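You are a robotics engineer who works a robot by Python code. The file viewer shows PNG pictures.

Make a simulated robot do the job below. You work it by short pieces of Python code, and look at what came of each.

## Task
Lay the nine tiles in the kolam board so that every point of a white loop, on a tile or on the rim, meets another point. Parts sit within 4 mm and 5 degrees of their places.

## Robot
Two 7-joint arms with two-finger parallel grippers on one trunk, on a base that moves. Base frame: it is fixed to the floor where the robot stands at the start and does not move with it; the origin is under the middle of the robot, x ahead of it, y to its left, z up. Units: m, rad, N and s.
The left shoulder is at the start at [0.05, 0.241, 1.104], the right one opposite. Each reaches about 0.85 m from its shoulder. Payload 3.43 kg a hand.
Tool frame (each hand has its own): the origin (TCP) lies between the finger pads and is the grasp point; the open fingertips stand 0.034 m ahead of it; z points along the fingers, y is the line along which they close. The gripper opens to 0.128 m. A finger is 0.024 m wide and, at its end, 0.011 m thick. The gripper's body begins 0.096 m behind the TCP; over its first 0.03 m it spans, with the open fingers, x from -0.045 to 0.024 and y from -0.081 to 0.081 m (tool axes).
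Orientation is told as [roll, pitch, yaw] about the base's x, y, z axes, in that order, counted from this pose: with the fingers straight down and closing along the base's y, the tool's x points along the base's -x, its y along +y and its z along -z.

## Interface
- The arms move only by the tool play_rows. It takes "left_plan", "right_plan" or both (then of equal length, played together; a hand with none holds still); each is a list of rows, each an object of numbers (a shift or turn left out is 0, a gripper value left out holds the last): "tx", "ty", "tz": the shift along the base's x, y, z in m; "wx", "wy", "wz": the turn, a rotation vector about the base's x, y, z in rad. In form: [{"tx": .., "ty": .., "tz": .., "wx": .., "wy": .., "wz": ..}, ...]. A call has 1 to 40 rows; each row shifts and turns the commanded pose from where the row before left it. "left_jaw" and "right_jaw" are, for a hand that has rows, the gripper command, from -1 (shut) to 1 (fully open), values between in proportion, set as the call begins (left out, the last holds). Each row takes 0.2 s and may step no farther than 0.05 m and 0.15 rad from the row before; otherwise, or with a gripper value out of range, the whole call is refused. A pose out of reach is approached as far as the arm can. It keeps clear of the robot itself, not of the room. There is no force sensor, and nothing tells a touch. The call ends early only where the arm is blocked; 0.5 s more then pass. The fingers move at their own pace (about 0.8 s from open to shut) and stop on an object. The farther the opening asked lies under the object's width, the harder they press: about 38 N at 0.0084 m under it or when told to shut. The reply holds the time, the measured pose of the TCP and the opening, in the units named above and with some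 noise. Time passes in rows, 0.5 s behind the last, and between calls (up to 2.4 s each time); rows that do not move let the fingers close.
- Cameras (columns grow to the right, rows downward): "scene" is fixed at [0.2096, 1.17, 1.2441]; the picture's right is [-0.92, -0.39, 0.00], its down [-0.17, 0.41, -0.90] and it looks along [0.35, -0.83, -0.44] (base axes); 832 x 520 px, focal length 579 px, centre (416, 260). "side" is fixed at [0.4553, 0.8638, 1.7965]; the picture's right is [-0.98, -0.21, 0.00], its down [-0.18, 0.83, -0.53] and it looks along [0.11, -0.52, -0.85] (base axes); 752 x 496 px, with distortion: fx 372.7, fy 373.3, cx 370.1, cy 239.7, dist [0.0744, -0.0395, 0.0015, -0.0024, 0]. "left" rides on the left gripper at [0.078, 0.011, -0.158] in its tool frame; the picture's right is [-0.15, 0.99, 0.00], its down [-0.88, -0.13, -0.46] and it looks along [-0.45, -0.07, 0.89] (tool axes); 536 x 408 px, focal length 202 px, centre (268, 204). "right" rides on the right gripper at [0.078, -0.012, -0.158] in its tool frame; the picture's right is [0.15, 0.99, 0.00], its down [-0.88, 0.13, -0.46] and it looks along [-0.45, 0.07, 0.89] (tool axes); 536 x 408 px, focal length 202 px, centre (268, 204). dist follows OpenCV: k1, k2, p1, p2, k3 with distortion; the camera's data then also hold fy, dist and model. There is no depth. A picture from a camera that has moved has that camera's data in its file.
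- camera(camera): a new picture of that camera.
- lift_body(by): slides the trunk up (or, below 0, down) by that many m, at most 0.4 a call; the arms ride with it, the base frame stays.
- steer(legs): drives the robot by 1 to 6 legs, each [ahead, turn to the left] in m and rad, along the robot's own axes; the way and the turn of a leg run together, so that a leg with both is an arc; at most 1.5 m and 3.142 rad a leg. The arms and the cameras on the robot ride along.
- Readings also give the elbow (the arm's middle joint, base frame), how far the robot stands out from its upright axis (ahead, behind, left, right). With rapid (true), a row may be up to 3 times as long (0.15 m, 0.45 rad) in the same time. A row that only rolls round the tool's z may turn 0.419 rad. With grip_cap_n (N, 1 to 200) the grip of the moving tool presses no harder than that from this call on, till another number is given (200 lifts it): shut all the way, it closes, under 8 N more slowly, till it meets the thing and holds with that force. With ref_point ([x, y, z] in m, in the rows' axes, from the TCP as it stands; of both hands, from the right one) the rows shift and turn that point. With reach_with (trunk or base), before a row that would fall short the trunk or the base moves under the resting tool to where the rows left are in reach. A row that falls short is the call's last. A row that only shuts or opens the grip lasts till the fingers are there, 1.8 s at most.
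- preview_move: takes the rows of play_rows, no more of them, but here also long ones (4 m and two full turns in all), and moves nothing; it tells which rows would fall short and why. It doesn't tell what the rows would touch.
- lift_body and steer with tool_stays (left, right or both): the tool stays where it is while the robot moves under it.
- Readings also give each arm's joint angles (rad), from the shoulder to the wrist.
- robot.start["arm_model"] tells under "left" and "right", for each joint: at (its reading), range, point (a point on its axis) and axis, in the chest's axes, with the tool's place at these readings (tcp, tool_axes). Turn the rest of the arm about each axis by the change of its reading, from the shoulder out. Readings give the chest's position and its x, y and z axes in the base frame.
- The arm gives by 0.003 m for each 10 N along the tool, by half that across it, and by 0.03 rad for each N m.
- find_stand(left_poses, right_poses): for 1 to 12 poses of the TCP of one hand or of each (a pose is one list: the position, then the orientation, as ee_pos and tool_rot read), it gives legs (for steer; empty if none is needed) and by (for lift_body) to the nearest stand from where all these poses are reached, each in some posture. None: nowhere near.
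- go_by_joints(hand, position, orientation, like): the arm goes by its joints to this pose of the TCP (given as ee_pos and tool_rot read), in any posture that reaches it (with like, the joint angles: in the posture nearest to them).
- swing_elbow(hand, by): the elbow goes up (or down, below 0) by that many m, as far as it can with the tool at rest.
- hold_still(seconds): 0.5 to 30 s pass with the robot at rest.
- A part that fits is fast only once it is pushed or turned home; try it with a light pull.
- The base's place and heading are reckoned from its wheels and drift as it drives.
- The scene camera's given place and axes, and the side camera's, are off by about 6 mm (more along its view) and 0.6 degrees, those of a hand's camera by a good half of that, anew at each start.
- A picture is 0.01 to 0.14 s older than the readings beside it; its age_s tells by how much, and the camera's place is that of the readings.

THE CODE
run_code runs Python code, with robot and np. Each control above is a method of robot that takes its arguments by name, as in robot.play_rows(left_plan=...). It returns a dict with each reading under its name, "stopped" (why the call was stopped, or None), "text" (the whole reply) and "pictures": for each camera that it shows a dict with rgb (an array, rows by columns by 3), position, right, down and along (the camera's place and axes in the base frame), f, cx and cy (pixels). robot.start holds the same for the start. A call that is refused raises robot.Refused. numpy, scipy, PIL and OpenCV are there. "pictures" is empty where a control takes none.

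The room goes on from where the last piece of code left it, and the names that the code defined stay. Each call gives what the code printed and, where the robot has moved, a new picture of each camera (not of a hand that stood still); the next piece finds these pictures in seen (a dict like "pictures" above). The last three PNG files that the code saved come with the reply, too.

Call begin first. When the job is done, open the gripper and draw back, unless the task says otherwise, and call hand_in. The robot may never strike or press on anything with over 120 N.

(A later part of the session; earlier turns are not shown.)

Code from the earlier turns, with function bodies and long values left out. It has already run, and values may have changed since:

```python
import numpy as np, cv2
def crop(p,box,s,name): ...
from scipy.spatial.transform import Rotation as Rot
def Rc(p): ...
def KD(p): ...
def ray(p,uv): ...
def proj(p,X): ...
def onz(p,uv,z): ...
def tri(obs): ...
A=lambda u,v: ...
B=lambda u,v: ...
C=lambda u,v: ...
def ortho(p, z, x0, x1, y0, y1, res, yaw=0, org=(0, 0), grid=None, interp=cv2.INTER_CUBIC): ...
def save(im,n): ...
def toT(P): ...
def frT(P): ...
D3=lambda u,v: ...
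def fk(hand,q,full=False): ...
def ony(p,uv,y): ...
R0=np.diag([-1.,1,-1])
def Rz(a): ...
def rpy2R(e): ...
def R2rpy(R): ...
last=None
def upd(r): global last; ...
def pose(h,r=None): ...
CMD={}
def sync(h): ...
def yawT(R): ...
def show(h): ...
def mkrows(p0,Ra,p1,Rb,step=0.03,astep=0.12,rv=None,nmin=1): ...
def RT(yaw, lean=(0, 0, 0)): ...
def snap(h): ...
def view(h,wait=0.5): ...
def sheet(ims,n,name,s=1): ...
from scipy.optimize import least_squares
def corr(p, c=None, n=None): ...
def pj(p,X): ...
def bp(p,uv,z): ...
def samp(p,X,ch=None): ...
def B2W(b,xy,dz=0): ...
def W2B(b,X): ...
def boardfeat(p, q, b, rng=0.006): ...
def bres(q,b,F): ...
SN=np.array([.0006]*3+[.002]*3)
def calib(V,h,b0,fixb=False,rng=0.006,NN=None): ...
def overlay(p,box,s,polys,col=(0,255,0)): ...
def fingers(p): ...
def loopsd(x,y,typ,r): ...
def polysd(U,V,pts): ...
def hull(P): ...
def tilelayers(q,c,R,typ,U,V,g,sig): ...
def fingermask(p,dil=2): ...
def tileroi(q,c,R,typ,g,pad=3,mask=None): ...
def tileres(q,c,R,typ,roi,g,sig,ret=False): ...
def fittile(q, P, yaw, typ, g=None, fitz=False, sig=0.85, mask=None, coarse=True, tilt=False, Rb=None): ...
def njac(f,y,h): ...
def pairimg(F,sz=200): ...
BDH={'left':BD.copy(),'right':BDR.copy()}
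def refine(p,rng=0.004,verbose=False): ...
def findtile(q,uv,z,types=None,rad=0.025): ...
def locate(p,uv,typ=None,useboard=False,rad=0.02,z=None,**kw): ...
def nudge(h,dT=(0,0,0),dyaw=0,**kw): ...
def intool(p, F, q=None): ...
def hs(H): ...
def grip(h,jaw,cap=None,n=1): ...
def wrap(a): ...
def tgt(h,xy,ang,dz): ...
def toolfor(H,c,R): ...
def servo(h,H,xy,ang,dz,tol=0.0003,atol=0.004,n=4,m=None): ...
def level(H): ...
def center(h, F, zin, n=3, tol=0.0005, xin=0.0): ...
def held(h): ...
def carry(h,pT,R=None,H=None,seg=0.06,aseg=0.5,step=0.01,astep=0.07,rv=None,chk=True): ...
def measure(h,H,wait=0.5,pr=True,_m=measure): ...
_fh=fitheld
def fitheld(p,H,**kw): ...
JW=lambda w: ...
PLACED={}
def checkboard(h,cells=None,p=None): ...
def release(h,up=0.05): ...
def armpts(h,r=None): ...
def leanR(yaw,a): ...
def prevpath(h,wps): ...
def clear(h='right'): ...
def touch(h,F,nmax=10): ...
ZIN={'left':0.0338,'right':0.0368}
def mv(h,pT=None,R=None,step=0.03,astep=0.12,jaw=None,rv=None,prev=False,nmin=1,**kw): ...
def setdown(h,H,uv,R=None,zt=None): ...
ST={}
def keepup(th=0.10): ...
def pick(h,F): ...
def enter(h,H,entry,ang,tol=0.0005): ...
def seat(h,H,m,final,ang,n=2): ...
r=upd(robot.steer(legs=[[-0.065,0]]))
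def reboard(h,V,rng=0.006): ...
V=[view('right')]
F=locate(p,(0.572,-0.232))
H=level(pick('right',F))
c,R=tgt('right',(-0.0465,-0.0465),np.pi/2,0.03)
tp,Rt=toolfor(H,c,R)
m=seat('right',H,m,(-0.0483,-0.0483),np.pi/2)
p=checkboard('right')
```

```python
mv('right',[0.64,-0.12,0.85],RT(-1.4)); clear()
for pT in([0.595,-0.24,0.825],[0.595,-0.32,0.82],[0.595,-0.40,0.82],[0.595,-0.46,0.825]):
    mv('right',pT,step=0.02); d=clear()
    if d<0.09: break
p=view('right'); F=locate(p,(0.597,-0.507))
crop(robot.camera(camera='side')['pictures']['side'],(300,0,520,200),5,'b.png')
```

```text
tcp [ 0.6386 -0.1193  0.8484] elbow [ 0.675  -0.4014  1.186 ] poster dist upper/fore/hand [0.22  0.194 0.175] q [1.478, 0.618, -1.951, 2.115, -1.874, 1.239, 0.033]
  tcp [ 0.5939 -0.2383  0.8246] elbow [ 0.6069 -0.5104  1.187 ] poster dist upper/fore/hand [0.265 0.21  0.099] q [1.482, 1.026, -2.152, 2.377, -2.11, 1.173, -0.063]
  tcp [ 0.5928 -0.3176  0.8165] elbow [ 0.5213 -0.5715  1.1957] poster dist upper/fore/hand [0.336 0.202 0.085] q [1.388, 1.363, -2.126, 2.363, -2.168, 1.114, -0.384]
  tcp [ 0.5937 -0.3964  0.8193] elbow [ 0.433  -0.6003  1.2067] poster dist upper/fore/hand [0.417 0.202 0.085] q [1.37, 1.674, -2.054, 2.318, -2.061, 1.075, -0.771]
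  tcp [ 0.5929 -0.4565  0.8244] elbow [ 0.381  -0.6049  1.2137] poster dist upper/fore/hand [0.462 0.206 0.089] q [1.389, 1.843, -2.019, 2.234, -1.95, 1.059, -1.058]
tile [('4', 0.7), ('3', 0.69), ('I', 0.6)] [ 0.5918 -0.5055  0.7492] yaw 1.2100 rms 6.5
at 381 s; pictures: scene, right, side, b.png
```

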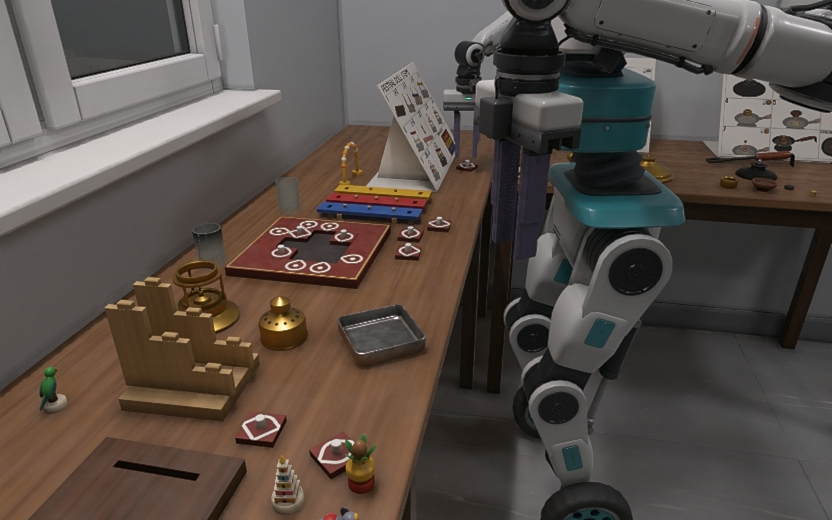

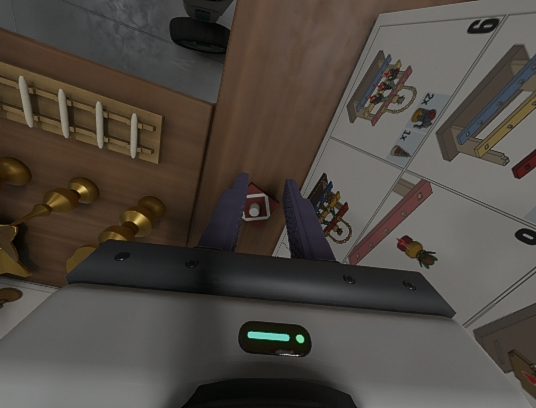

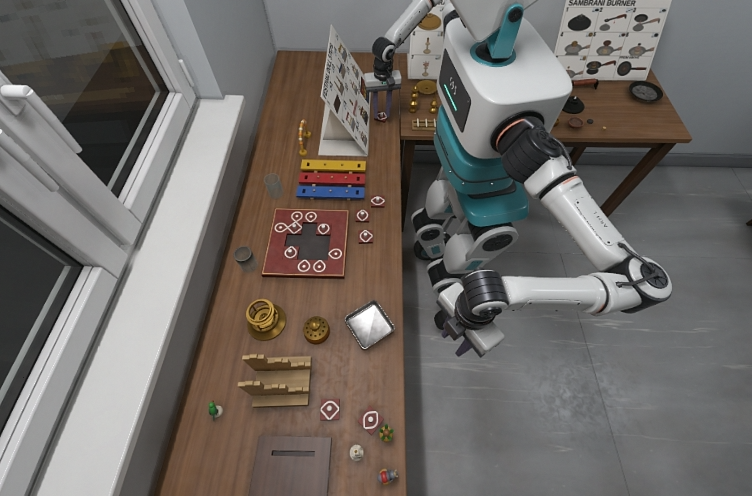

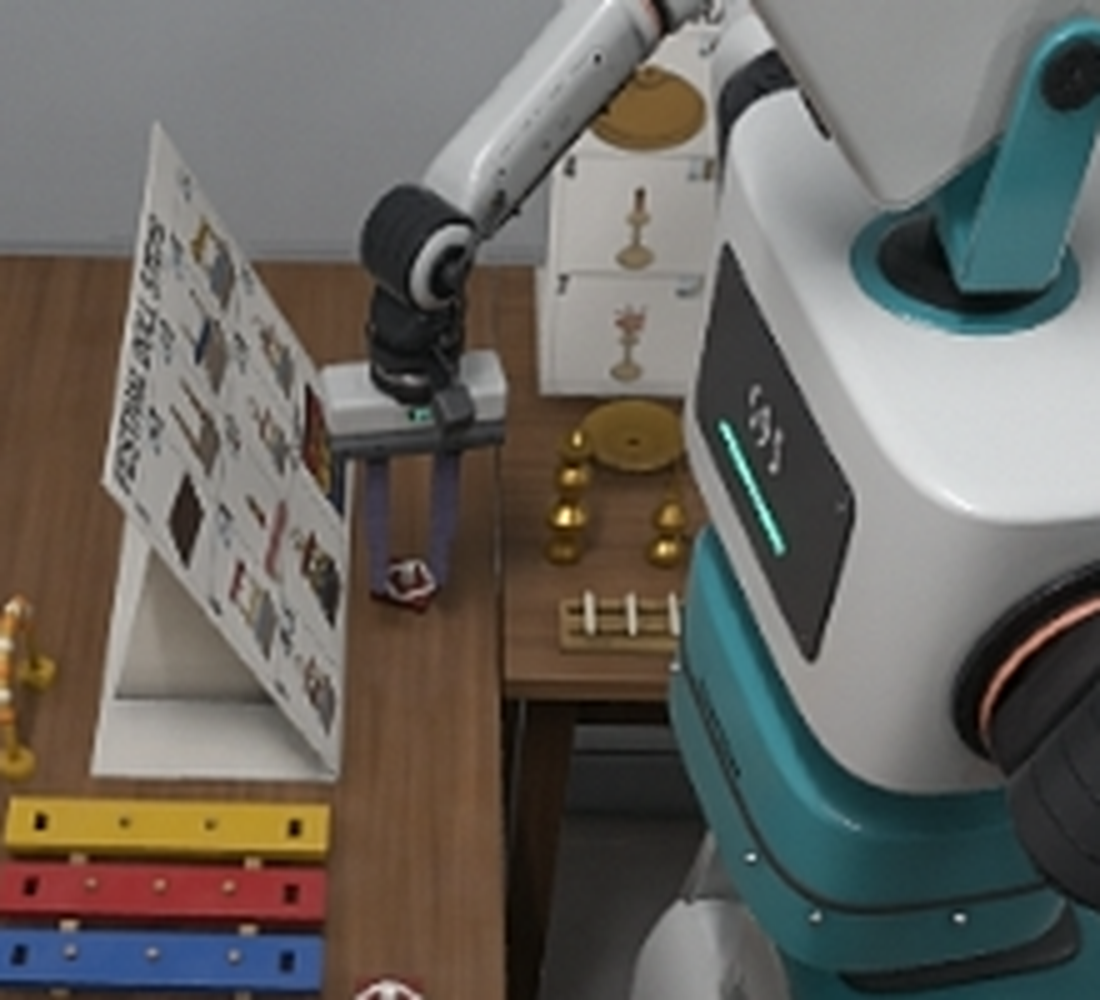

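```python
mv('right',[0.593,-0.5055,0.822],step=0.015); p=view('right'); F=locate(p,(0.592,-0.5055)); save(pairimg(F,300),'a.png'); assert F['typ']=='4'
mv('right',[F['T'][0],F['T'][1],0.797],step=0.008); clear()
H=level(pick('right',F)); clear()
carry('right',[0.592,-0.50,0.805],H=H); carry('right',[0.595,-0.24,0.805],H=H); clear()
carry('right',[0.60,-0.14,0.822],H=H); clear()
prevpath('right',[([0.59,0.03,0.82],RT(-1.4)),([0.59,0.03,0.784],RT(-1.4))])
c,R=tgt('right',(-0.0465,0.0465),np.pi/2,0.0); tp,Rt=toolfor(H,c,R); print(toT(tp),yawT(Rt))
prevpath('right',[(toT(tp)+[0,0,0.03],Rt),(toT(tp),Rt)])
```

```text
tile [('4', 0.89), ('3', 0.82), ('L', 0.71)] [ 0.5929 -0.5052  0.7492] yaw 1.2150 rms 8.4
  tcp [ 0.5926 -0.5036  0.796 ] elbow [ 0.3763 -0.6057  1.2144] poster dist upper/fore/hand [0.46  0.192 0.075] q [1.363, 1.861, -2.073, 2.084, -1.909, 0.939, -1.216]
in tool [-2.55  1.24 47.57] rot [-2.6126  0.0029 -0.0007] rms 8.7
in tool [ 0.19 -0.27 39.45] rot [-2.6121  0.0034 -0.0003] rms 9.5
in tool [ 0.18 -0.26 39.61] rot [-2.6124  0.0035 -0.0001] rms 9.4
in tool [ 0.25 -0.23 36.46] rot [-2.6108  0.0028  0.0006] rms 9.4
gripped 0.0112 in tool [-0.08  0.06 37.39] rot [-2.6099  0.0028  0.0006]
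lifted 0.0112 in tool [-0.08  0.07 37.39] rot [-2.6096  0.0028  0.0006]
  tcp [ 0.5935 -0.5059  0.7876] elbow [ 0.3832 -0.6059  1.2135] poster dist upper/fore/hand [0.46  0.187 0.07 ] q [1.351, 1.838, -2.089, 2.058, -1.911, 0.909, -1.216]
   0.0112 in tool [-0.17  0.08 37.6 ] rot [-2.6094  0.     -0.    ] rms 9.5
   0.0112 in tool [-0.16  0.08 37.57] rot [-2.6105  0.     -0.    ] rms 8.9
   0.0112 in tool [-0.11  0.07 37.44] rot [-2.6107  0.     -0.    ] rms 9.2
   0.0112 in tool [-0.12  0.07 37.43] rot [-2.6103  0.     -0.    ] rms 7.8
   0.0112 in tool [-0.11  0.07 37.45] rot [-2.6106 -0.     -0.    ] rms 9.0
   0.0112 in tool [-0.11  0.06 37.44] rot [-2.61  0.   -0.  ] rms 9.0
  tcp [ 0.5951 -0.238   0.8029] elbow [ 0.5997 -0.5126  1.1586] poster dist upper/fore/hand [0.251 0.198 0.088] q [1.318, 1.038, -2.032, 2.332, -2.164, 1.203, -0.098]
   0.0112 in tool [-0.19  0.08 37.74] rot [-2.6111  0.     -0.    ] rms 8.3
   0.0112 in tool [-0.28  0.1  38.01] rot [-2.611  0.    -0.   ] rms 8.2
  tcp [ 0.5983 -0.1372  0.8206] elbow [ 0.6608 -0.4175  1.1421] poster dist upper/fore/hand [0.195 0.192 0.167] q [1.326, 0.67, -1.911, 2.22, -2.033, 1.316, 0.106]
5 every row is in reach
[0.786  0.1594 0.7938] -1.0430004453567352
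9 right hand would fall short: row 8, 9 (row 8: the arm would meet the robot's body; short by 0.036 m and 0.035 rad; no clear posture reaches the last pose from here; it does with the base 0.1 m ahead and 0.0 to the left; it does with the tool turned by [0.524, -0.035, 0.0] rad about the base axes; with reach_with the robot looks for a place from which the rows are in reach)
at 404 s; pictures: scene, right, side, a.png
```

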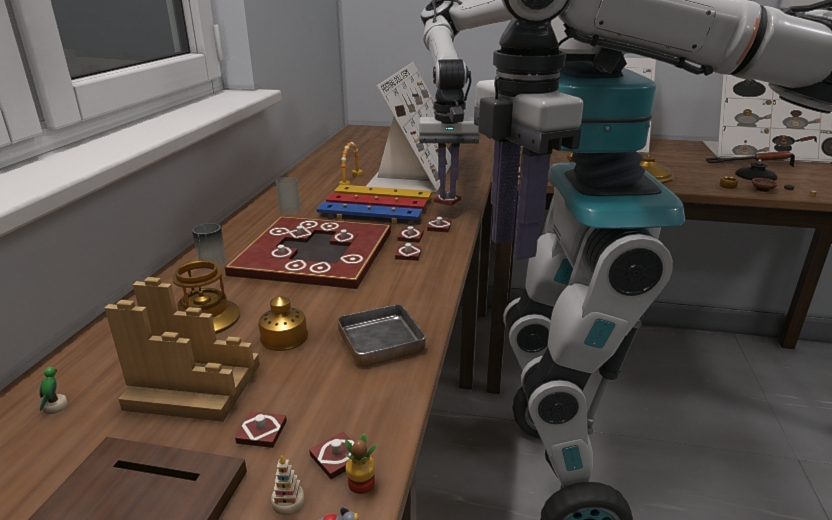

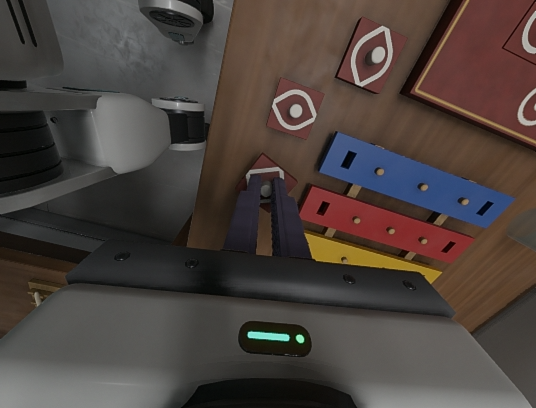

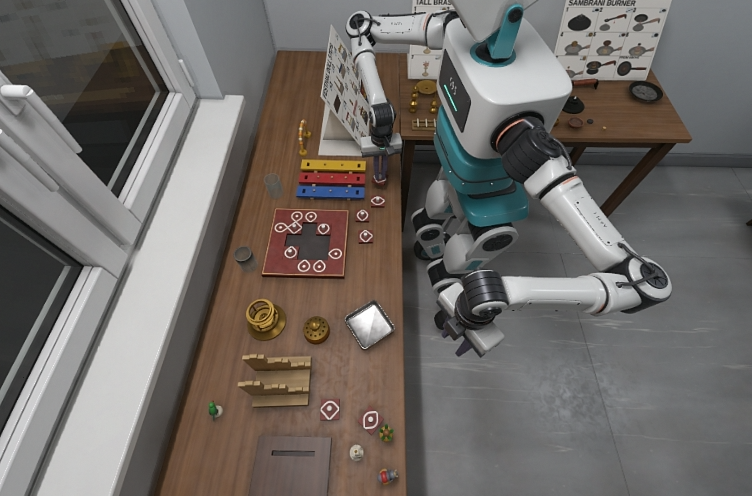

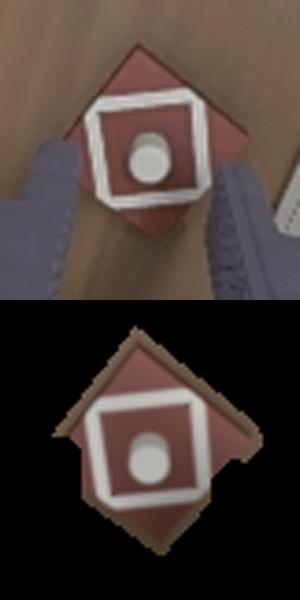

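```python
carry('right',[0.59,-0.02,0.822],H=H)
ST['T4']=setdown('right',H,(0.588,0.03))
mv('right',[0.66,-0.04,0.95]); mv('right',[0.70,-0.12,1.10],RT(-0.8)); mv('right',[0.68,-0.36,1.11],RT(-0.2)); clear()
mv('left',[0.58,0.42,1.0],RT(0.6))
r=upd(robot.steer(legs=[[0.04,0],[0,-0.207]])); print(r['robot x, y, heading']); upd(robot.hold_still(seconds=1.0)); sync('left'); sync('right'); show('right'); show('left')
mv('left',[0.78,0.14,0.90],RT(0.3)); V=[view('left')]
mv('left',[0.80,0.11,0.87],RT(1.57)); V.append(view('left'))
mv('left',[0.74,0.11,0.90],RT(0.8)); V.append(view('left'))
reboard('left',V); p=checkboard('left',p=V[1])
for k,uv in(('T1',(0.646,0.087)),('T4',(0.588,0.03)),('T5',(0.657,0.002)),('T6',(0.605,-0.063))): ST[k]=locate(V[2],uv,useboard=True)
```

```text
0.0112 in tool [-0.03  0.11 37.35] rot [-2.613  0.    -0.   ] rms 11.7
   0.0112 in tool [-0.29  0.09 38.  ] rot [-2.6116  0.     -0.    ] rms 10.2
   0.0112 in tool [-0.26  0.07 37.83] rot [-2.6107  0.     -0.    ] rms 10.5
   0.0112 in tool [-0.19  0.08 37.64] rot [-2.6131  0.     -0.    ] rms 7.6
above table 3.1 mm [0.5866 0.029  0.7523]
above table 1.4 mm [0.5868 0.0292 0.7506]
above table 0.2 mm
w 0.0243
tile [('4', 0.89)] [0.5868 0.0296 0.7492] yaw 1.2106 rms 7.7
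  tcp [ 0.6785 -0.3606  1.1083] elbow [ 0.5097 -0.579   1.2237] poster dist upper/fore/hand [0.362 0.347 0.159] q [1.71, 1.417, -1.222, 2.131, -1.279, 1.963, -1.957]
[0.3335, 0.0015, 0.195]
right T [ 0.6491 -0.4258  1.1099] rp [ 0.001 -0.003] yawT -0.408 w 0.0365 q [1.709, 1.417, -1.22, 2.131, -1.279, 1.965, -1.955] el [ 0.4392 -0.605   1.2241] chestz 1.2087
left T [0.7096 0.3571 0.9994] rp [-0.002 -0.001] yawT 0.395 w 0.0365 q [1.883, 1.421, -1.824, 1.93, -1.508, 1.604, -2.243] el [0.4389 0.4859 1.223 ] chestz 1.2087
board shift [-0.02  1.78 -0.02  3.08] [(4, 35), (5, 41), (4, 35)]
(0, 0) 1 [48.59 47.94] ang -0.0045 rms 11.5
(0, 2) 4 [ 48.62 -48.54] ang -0.0008 rms 15.8
(2, 2) 1 [-47.68 -48.41] ang -0.0068 rms 5.8
(5, 41, 0.27) [-0.   0.2  0.   1.3 -0.4 -0.1]
tile [('3', 0.95), ('L', 0.86), ('4', 0.85)] [0.6447 0.0885 0.7511] yaw 3.1997 rms 3.8
tile [('3', 0.68), ('4', 0.64), ('L', 0.61)] [0.5869 0.0322 0.7511] yaw 1.2064 rms 12.0
tile [('I', 0.98), ('1', 0.88), ('3', 0.87)] [0.6571 0.0035 0.7511] yaw 1.5619 rms 3.7
tile [('L', 0.19), ('3', 0.17), ('4', 0.16)] [ 0.6049 -0.0459  0.7511] yaw 6.4120 rms 7.2
at 437 s; pictures: scene, right, left, side, board.png
```

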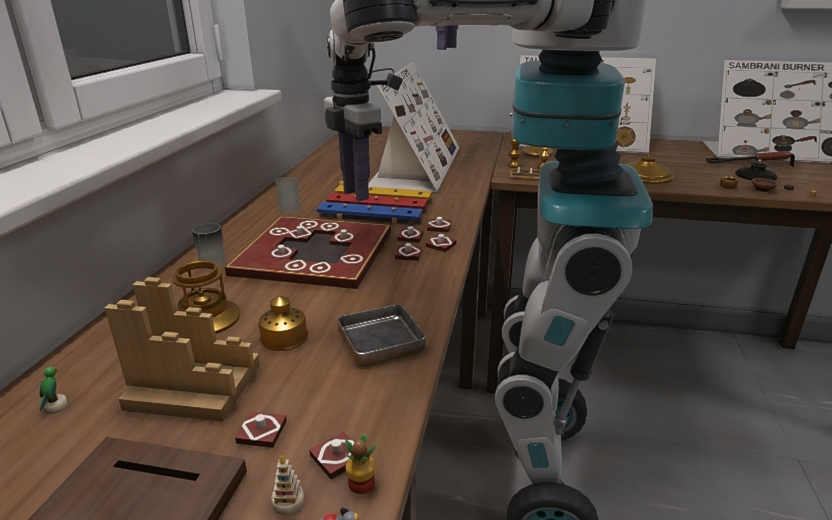

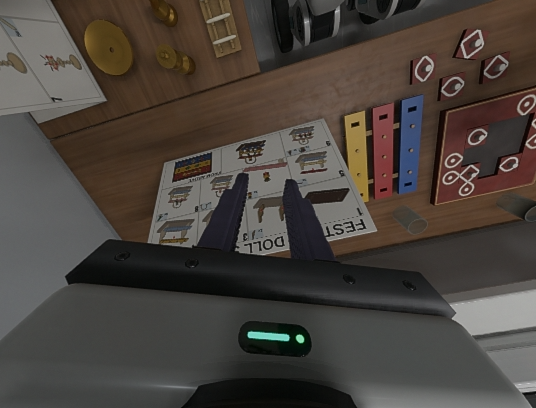

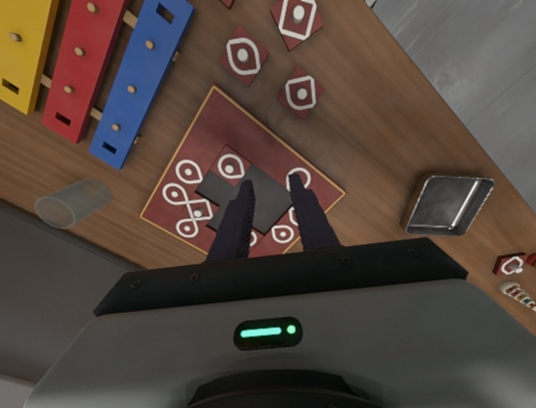

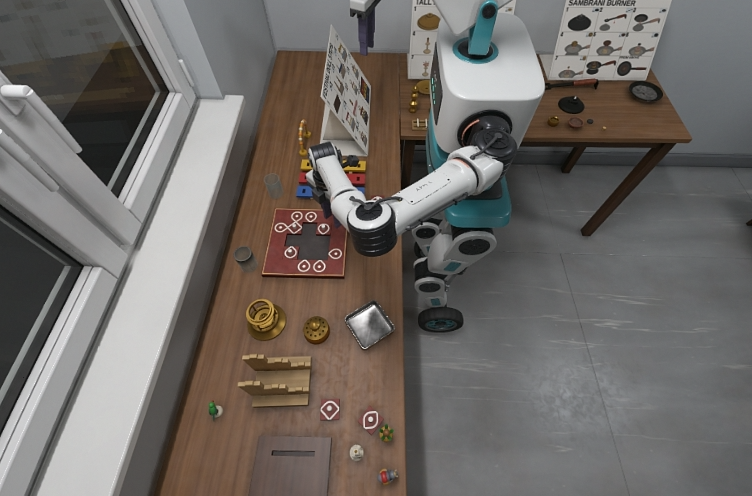

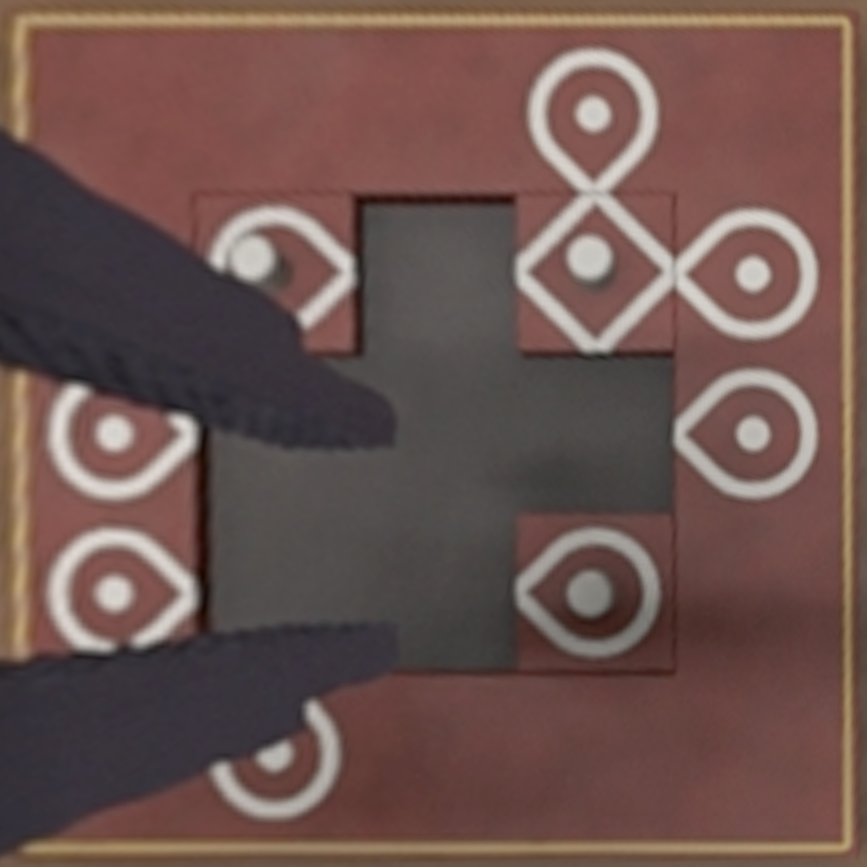

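```python
def seat(h,H,m,final,ang,n=2):
    for i in range(n):
        e=np.array(final)-m['xy']; ea=wrap(ang-m['ang'])
        if np.abs(e).max()<0.00025 and abs(ea)<0.005: break
        nudge(h,(e[0],e[1],0.0015-m['dz']),ea if abs(ea)>0.004 else 0,step=0.001); m=measure(h,H)
    nudge(h,(0,0,-m['dz']-0.0001),step=0.001); m=measure(h,H)
    for i in range(2):
        if m['dz']<0.00055: break
        nudge(h,(0,0,-0.0006)); m=measure(h,H)
    return m
def fetch(h,uv,yaw,typ,zapp=0.83):
    R=RT(yaw); rv=np.array([0,0,yaw-YAW[h]]); 
    mv(h,[uv[0],uv[1],max(zapp,0.85)],R,rv=rv,astep=0.13,jaw=JW(0.036)); YAW[h]=yaw
    mv(h,[uv[0],uv[1],0.822],step=0.015)
    p=view(h); F=locate(p,uv); assert F['typ']==typ
    mv(h,[F['T'][0],F['T'][1],0.797],step=0.008)
    H=level(pick(h,F)); return H
def tocell(h,H,entry,angs,want,z=0.828):
    # choose the tile angle that brings the tool's yaw nearest to want
    best=min(angs,key=lambda a:abs(wrap(yawT(toolfor(H,*tgt(h,entry,a,0))[1])-want)))
    tp,Rt=toolfor(H,*tgt(h,entry,best,0)); T=toT(tp); y=want+wrap(yawT(Rt)-want)
    print('tile angle',best,'tool yaw',y)
    P=toT(CMD[h][0]); carry(h,[P[0],P[1],z],H=H)
    carry(h,[T[0],T[1],z],Rt,H=H,rv=Rot.from_matrix(Rt@CMD[h][1].T).as_rotvec() if abs(y-YAW[h])<3.0 else np.array([0,0,y-YAW[h]])); YAW[h]=y
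    return best
YAW={'left':0.8}
prevpath('left',[([0.587,0.032,0.85],RT(1.21)),([0.587,0.032,0.784],RT(1.21))])
H=fetch('left',(0.587,0.032),1.21,'4')
ang=tocell('left',H,(-0.0465,0.0465),[0,np.pi/2,np.pi,-np.pi/2],np.pi/2)
m=enter('left',H,(-0.0465,0.0465),ang)
m=seat('left',H,m,(-0.0484,0.0484),ang)
assert m['dz']<0.001
release('left'); PLACED[(2,0)]=((-0.048,0.048),0,'4'); p=checkboard('left')
```

```text
6 every row is in reach
tile [('4', 0.81), ('3', 0.75), ('L', 0.66)] [0.5849 0.0306 0.7511] yaw 1.2043 rms 7.6
in tool [-0.12 -1.69 46.88] rot [0.0049 0.0026 0.0015] rms 8.0
in tool [ 0.1   0.51 37.18] rot [0.002  0.0033 0.0004] rms 6.5
in tool [ 0.14  0.55 37.29] rot [0.0016 0.0033 0.0003] rms 7.0
in tool [-0.74 -0.61 33.46] rot [0.0038 0.0032 0.0007] rms 6.5
in tool [ 0.77 -0.27 33.4 ] rot [0.0045 0.005  0.0009] rms 7.0
in tool [ 0.77 -0.28 33.08] rot [0.0044 0.005  0.0009] rms 7.0
gripped 0.0112 in tool [-1.06 -0.22 36.75] rot [0.0119 0.005  0.0009]
lifted 0.0112 in tool [-1.08 -0.23 36.76] rot [0.0124 0.005  0.0009]
Traceback (most recent call last):
  File "code51", line 29, in <module>
    H=fetch('left',(0.587,0.032),1.21,'4')
  File "code51", line 18, in fetch
    H=level(pick(h,F)); return H
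            ~~~~^^^^^
  File "code37", line 7, in pick
    if Fh['H'][0][2]>H[0][2]+0.003: raise RuntimeError('not lifted')
                                    ^^^^^^^^^^^^^^^^^^^^^^^^^^^^^^^^
RuntimeError: not lifted
at 450 s; pictures: scene, left, side
```

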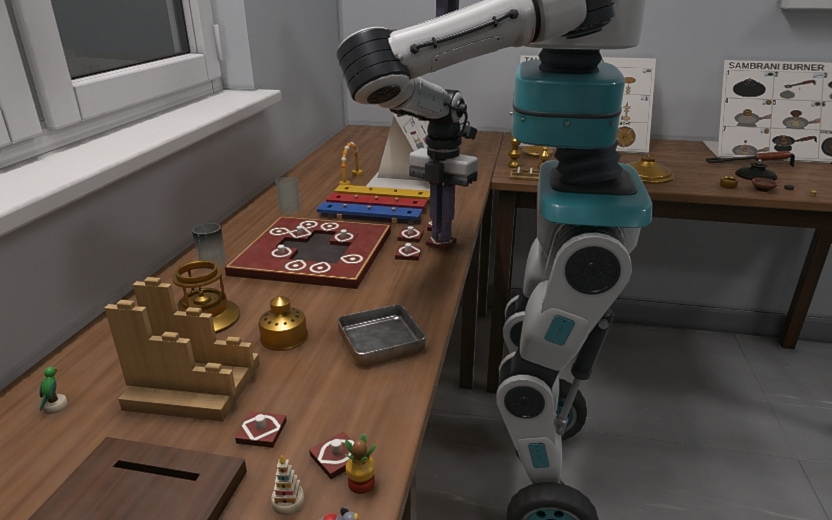

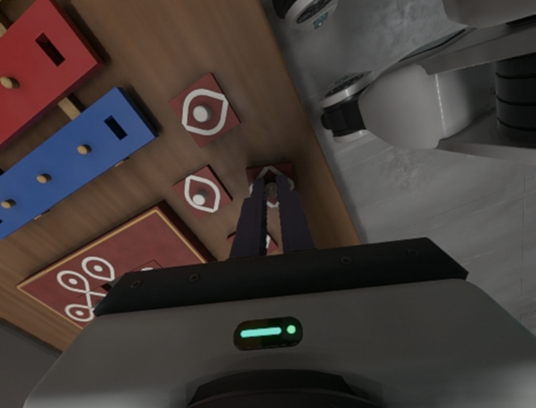

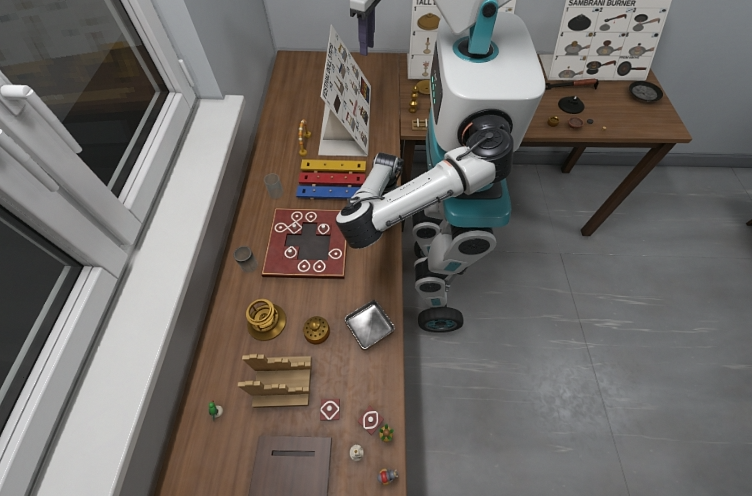

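```python
p=view('left'); H=(np.array([0.0003,-0.0003,0.0335]),Rz(0.005)@R0,'4')
Fa=fitheld(p,H); Fb=fitheld(p,H,fitz=False); Fc=fitheld(p,H,tilt=True); Fd=_fh(p,H)
for F in(Fa,Fb,Fc,Fd): print(hs(F['H']),F['rms'])
q,n,info=refine(p); print(toT(p['tcp']),n*1e3,info)
sheet([pairimg(F,300) for F in(Fa,Fb,Fc,Fd)],4,'a.png')
crop(robot.camera(camera='scene')['pictures']['scene'],(390,205,480,270),13,'b.png')
```

```text
in tool [-1.13 -0.23 36.93] rot [0.012 0.    0.   ] 7.805869823338366
in tool [ 0.17 -0.03 33.5 ] rot [0.0093 0.     0.    ] 8.218981686200618
in tool [-1.16 -0.25 36.99] rot [ 0.01   -0.0036 -0.0245] 7.778398667306799
in tool [-1.08 -0.44 36.52] rot [0.025 0.    0.   ] 12.027468884920905
[0.586  0.0296 0.7892] [-0.5148  1.2417 -0.5379  0.2287  0.5491  2.0341] (3, 21, 0.27)
at 451 s; pictures: scene, side, a.png, b.png
```

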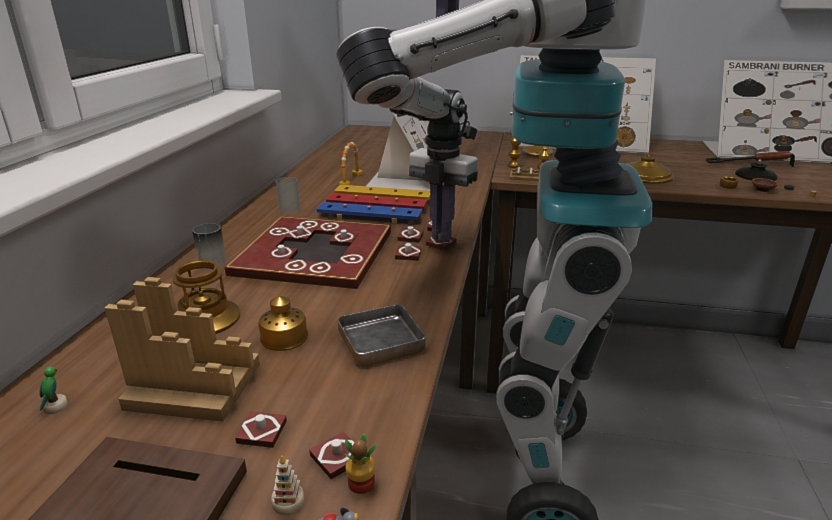

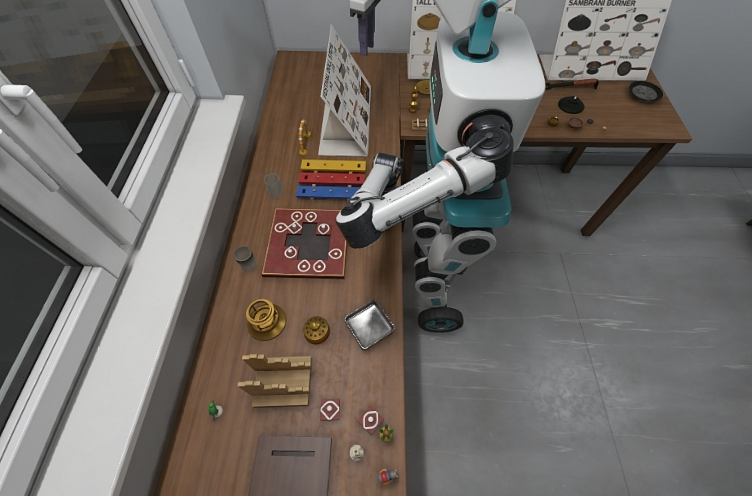

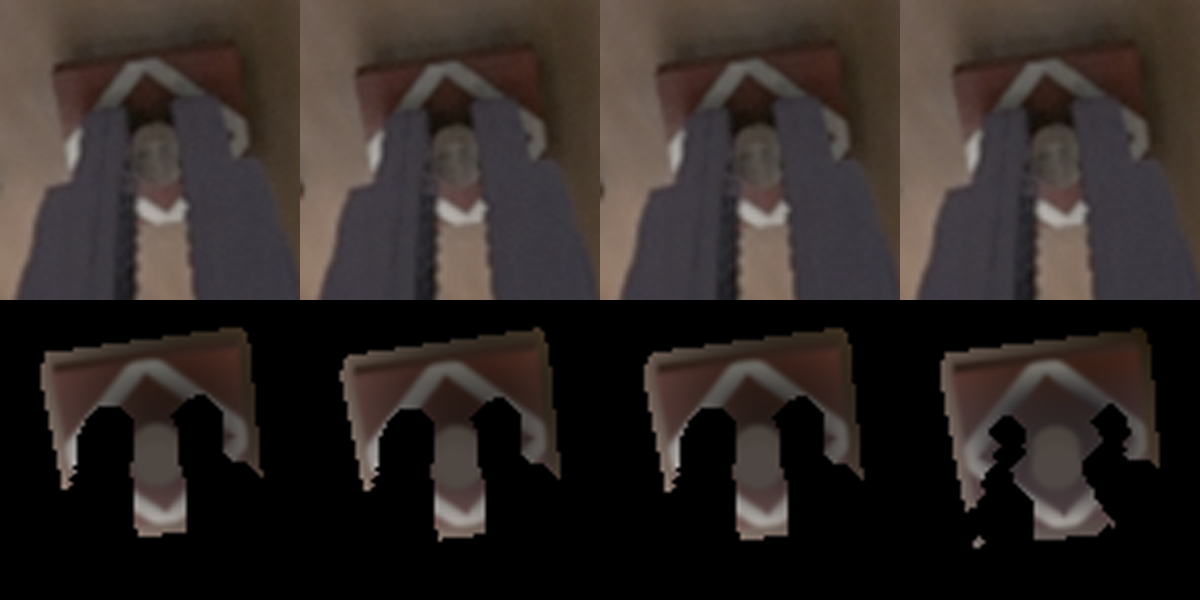

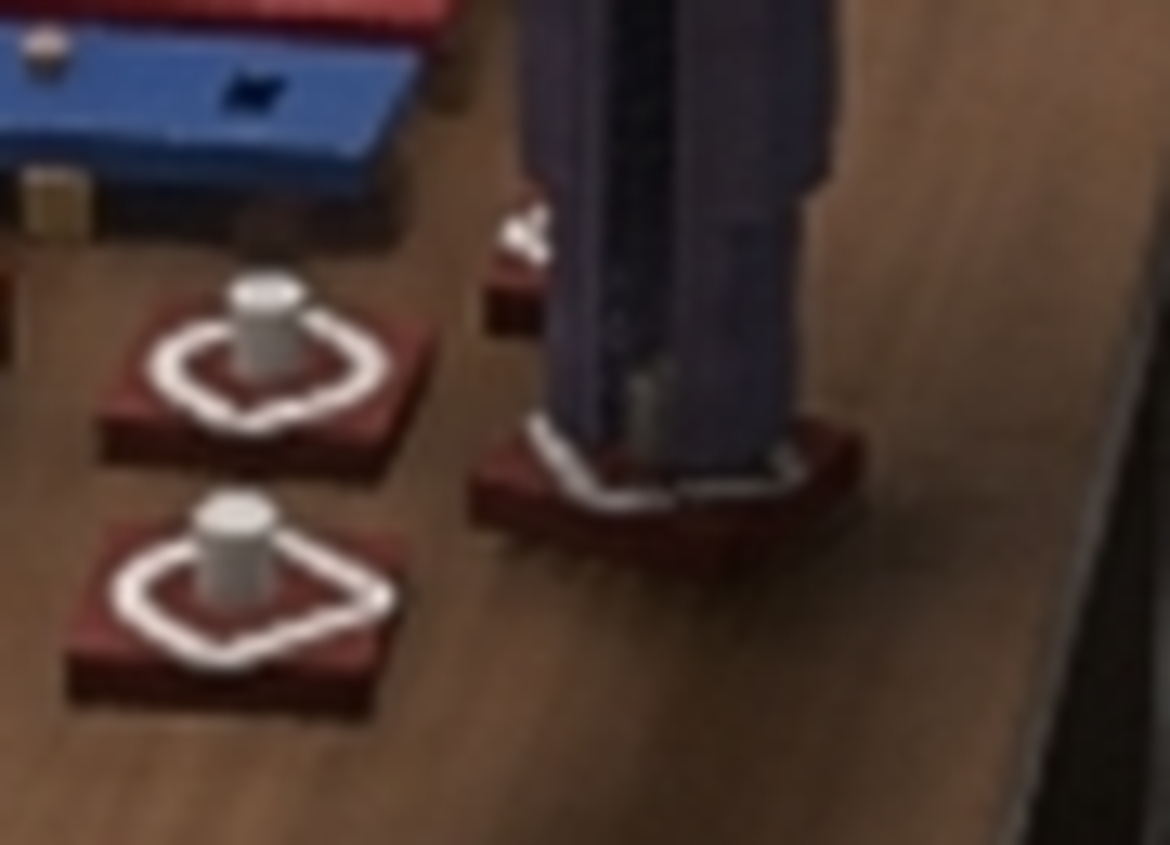

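```python
def pick(h,F):
    F,H,p=center(h,F,ZIN[h]+0.003,n=1,tol=0.001)
    F,H,p=center(h,F,ZIN[h],tol=0.0008,n=2)
    grip(h,-1,20); p=view(h); held(h); Fg=fitheld(p,H); print('gripped',p['w'],hs(Fg['H']))
    nudge(h,(0,0,0.005)); p=view(h,1.5); held(h); Fh=fitheld(p,H); print('lifted',p['w'],hs(Fh['H']))
    if Fh['H'][0][2]>Fg['H'][0][2]+0.0025: raise RuntimeError('not lifted')
    Fh=fitheld(p,H,fitz=False); return Fh['H']
def carry(h,pT,R=None,H=None,seg=0.06,aseg=0.5,step=0.01,astep=0.07,rv=None,chk=True):
    p0,Ra=CMD[h]; p1=frT(np.array(pT,float)); R=Ra if R is None else R
    if rv is None: rv=Rot.from_matrix(R@Ra.T).as_rotvec()
    n=max(1,int(np.ceil(np.linalg.norm(p1-p0)/seg)),int(np.ceil(np.linalg.norm(rv)/aseg))); zs=[]
    for i in range(1,n+1):
        mv(h,toT(p0+(p1-p0)*i/n),Rot.from_rotvec(rv*i/n).as_matrix()@Ra,step=step,astep=astep); held(h)
        if H is not None and chk:
            p=dict(snap(h)); p['hand']=h; p['tcp'],p['Rt']=pose(h); F=fitheld(p,H); zs.append(F['H'][0][2])
            if zs[-1]>H[0][2]+0.0055: print(hs(F['H'])); raise RuntimeError('slipping')
    print('  carried to',toT(pose(h)[0]),'w',last[h+'_grip_width'],'z in tool',np.round(np.array(zs)*1e3,1))
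H=level(Fb['H'])
ang=tocell('left',H,(-0.0465,0.0465),[0,np.pi/2,np.pi,-np.pi/2],np.pi/2)
m=enter('left',H,(-0.0465,0.0465),ang)
m=seat('left',H,m,(-0.0484,0.0484),ang)
assert m['dz']<0.001
release('left'); PLACED[(2,0)]=((-0.048,0.048),0,'4'); p=checkboard('left')
```

```text
tile angle 1.5707963267948966 tool yaw 1.5699774513285858
  carried to [0.5857 0.0314 0.8299] w 0.0112 z in tool [37.4]
  carried to [0.7854 0.1614 0.8296] w 0.0112 z in tool [36.3 36.5 37.  36.5]
xy mm [-48.19  46.9 ] dz 16.31 ang 0.0072 tilt [-0.0043  0.0016] (4, 28, 0.32) rms 13.2 in tool [ 0.09 -0.06 33.5 ] rot [0.0046 0.     0.    ]
xy mm [-46.27  46.27] dz 11.32 ang 0.0034 tilt [0.0023 0.0032] (4, 28, 0.34) rms 12.3 in tool [ 0.02 -0.05 33.5 ] rot [ 0.0027  0.     -0.    ]
xy mm [-46.21  46.39] dz 12.96 ang -0.0002 tilt [0.002  0.0032] (4, 28, 0.35) rms 13.4 in tool [ 0.04 -0.08 33.5 ] rot [ 0.0065  0.     -0.    ]
xy mm [-47.23  46.12] dz 7.49 ang 0.0058 tilt [0.0017 0.0027] (4, 28, 0.35) rms 13.9 in tool [ 0.04  0.03 33.5 ] rot [ 0.0004  0.     -0.    ]
xy mm [-46.48  46.29] dz 3.58 ang 0.0040 tilt [0.0022 0.0027] (4, 28, 0.33) rms 11.1 in tool [ 0.08 -0.04 33.5 ] rot [ 0.0019  0.     -0.    ]
xy mm [-47.95  47.96] dz 1.91 ang -0.0028 tilt [0.0012 0.0026] (4, 28, 0.34) rms 13.5 in tool [ 0.06  0.03 33.5 ] rot [ 0.0002  0.     -0.    ]
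xy mm [-48.27  47.91] dz 2.01 ang -0.0026 tilt [0.0004 0.0025] (4, 28, 0.36) rms 14.5 in tool [ 0.07  0.02 33.5 ] rot [-0.0001  0.     -0.    ]
xy mm [-48.4   47.87] dz 1.84 ang -0.0037 tilt [-0.0009  0.0029] (4, 28, 0.36) rms 13.4 in tool [ 0.07  0.03 33.5 ] rot [ 0.0016  0.     -0.    ]
xy mm [-48.44  47.87] dz 1.84 ang -0.0029 tilt [-0.0008  0.003 ] (4, 28, 0.36) rms 12.2 in tool [ 0.08  0.03 33.5 ] rot [ 0.001  0.    -0.   ]
xy mm [-48.46  47.88] dz 1.82 ang -0.0021 tilt [-0.0012  0.003 ] (4, 28, 0.36) rms 14.4 in tool [ 0.07  0.03 33.5 ] rot [ 0.0004  0.     -0.    ]
Traceback (most recent call last):
  File "code53", line 23, in <module>
    assert m['dz']<0.001
           ^^^^^^^^^^^^^
AssertionError
at 470 s; pictures: scene, left, side
```

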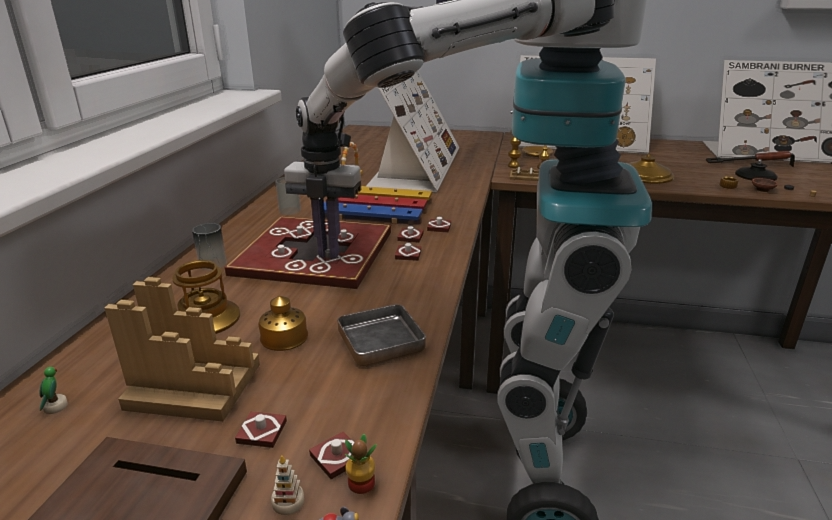

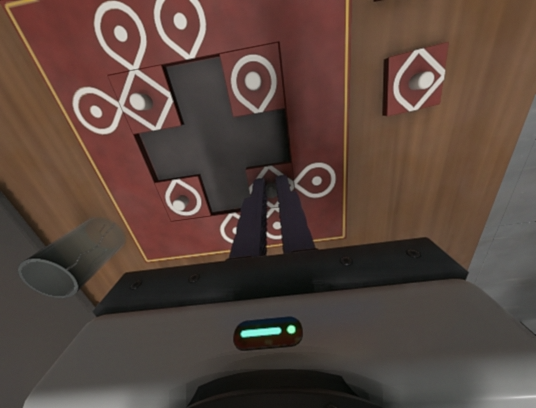

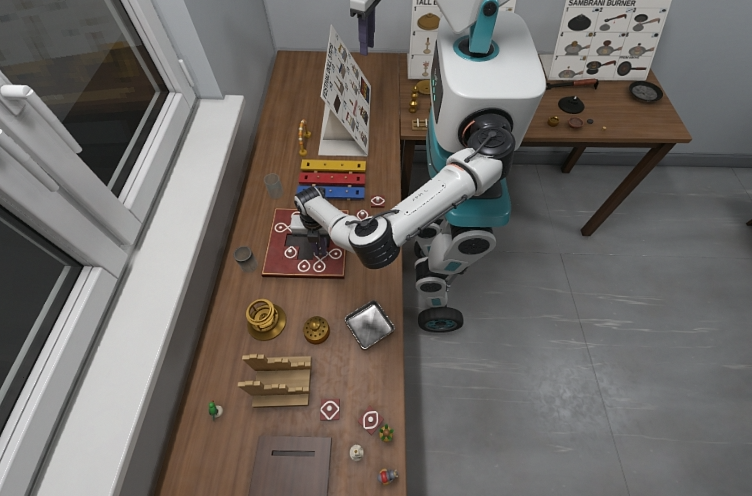

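```python
nudge('left',(0,0,0.0024)); m=measure('left',H)
release('left'); PLACED[(2,0)]=((-0.048,0.048),0,'4'); p=checkboard('left')
q,n,info=refine(p); b=BDH['left']
for k,(xy,ang,typ) in PLACED.items():
    F=fittile(q,B2W(b,np.array(xy))[0],ang+b[3],typ,sig=0.7,coarse=False,fitz=True); print(k,'dz %.2f'%((F['c'][2]-b[2])*1e3))
crop(robot.camera(camera='scene')['pictures']['scene'],(260,210,380,285),10,'b.png')
```

```text
xy mm [-48.52  47.9 ] dz 1.86 ang -0.0016 tilt [-0.001   0.0034] (4, 28, 0.36) rms 12.9 in tool [ 0.07  0.04 33.5 ] rot [-0.0001  0.      0.    ]
w 0.0242
(0, 0) 1 [48.55 47.99] ang 0.0035 rms 8.1
(0, 2) 4 [ 48.65 -48.53] ang 0.0018 rms 15.9
(2, 2) 1 [-47.65 -48.34] ang -0.0025 rms 6.1
(2, 0) 4 [-48.5   48.54] ang -0.0042 rms 14.8
(5, 34, 0.34) [ 1.2  1.5 -0.   0.5  0.3  0.4]
(0, 0) dz 1.84
(0, 2) dz 1.53
(2, 2) dz -0.19
(2, 0) dz 2.42
at 475 s; pictures: scene, left, side, board.png, b.png
```

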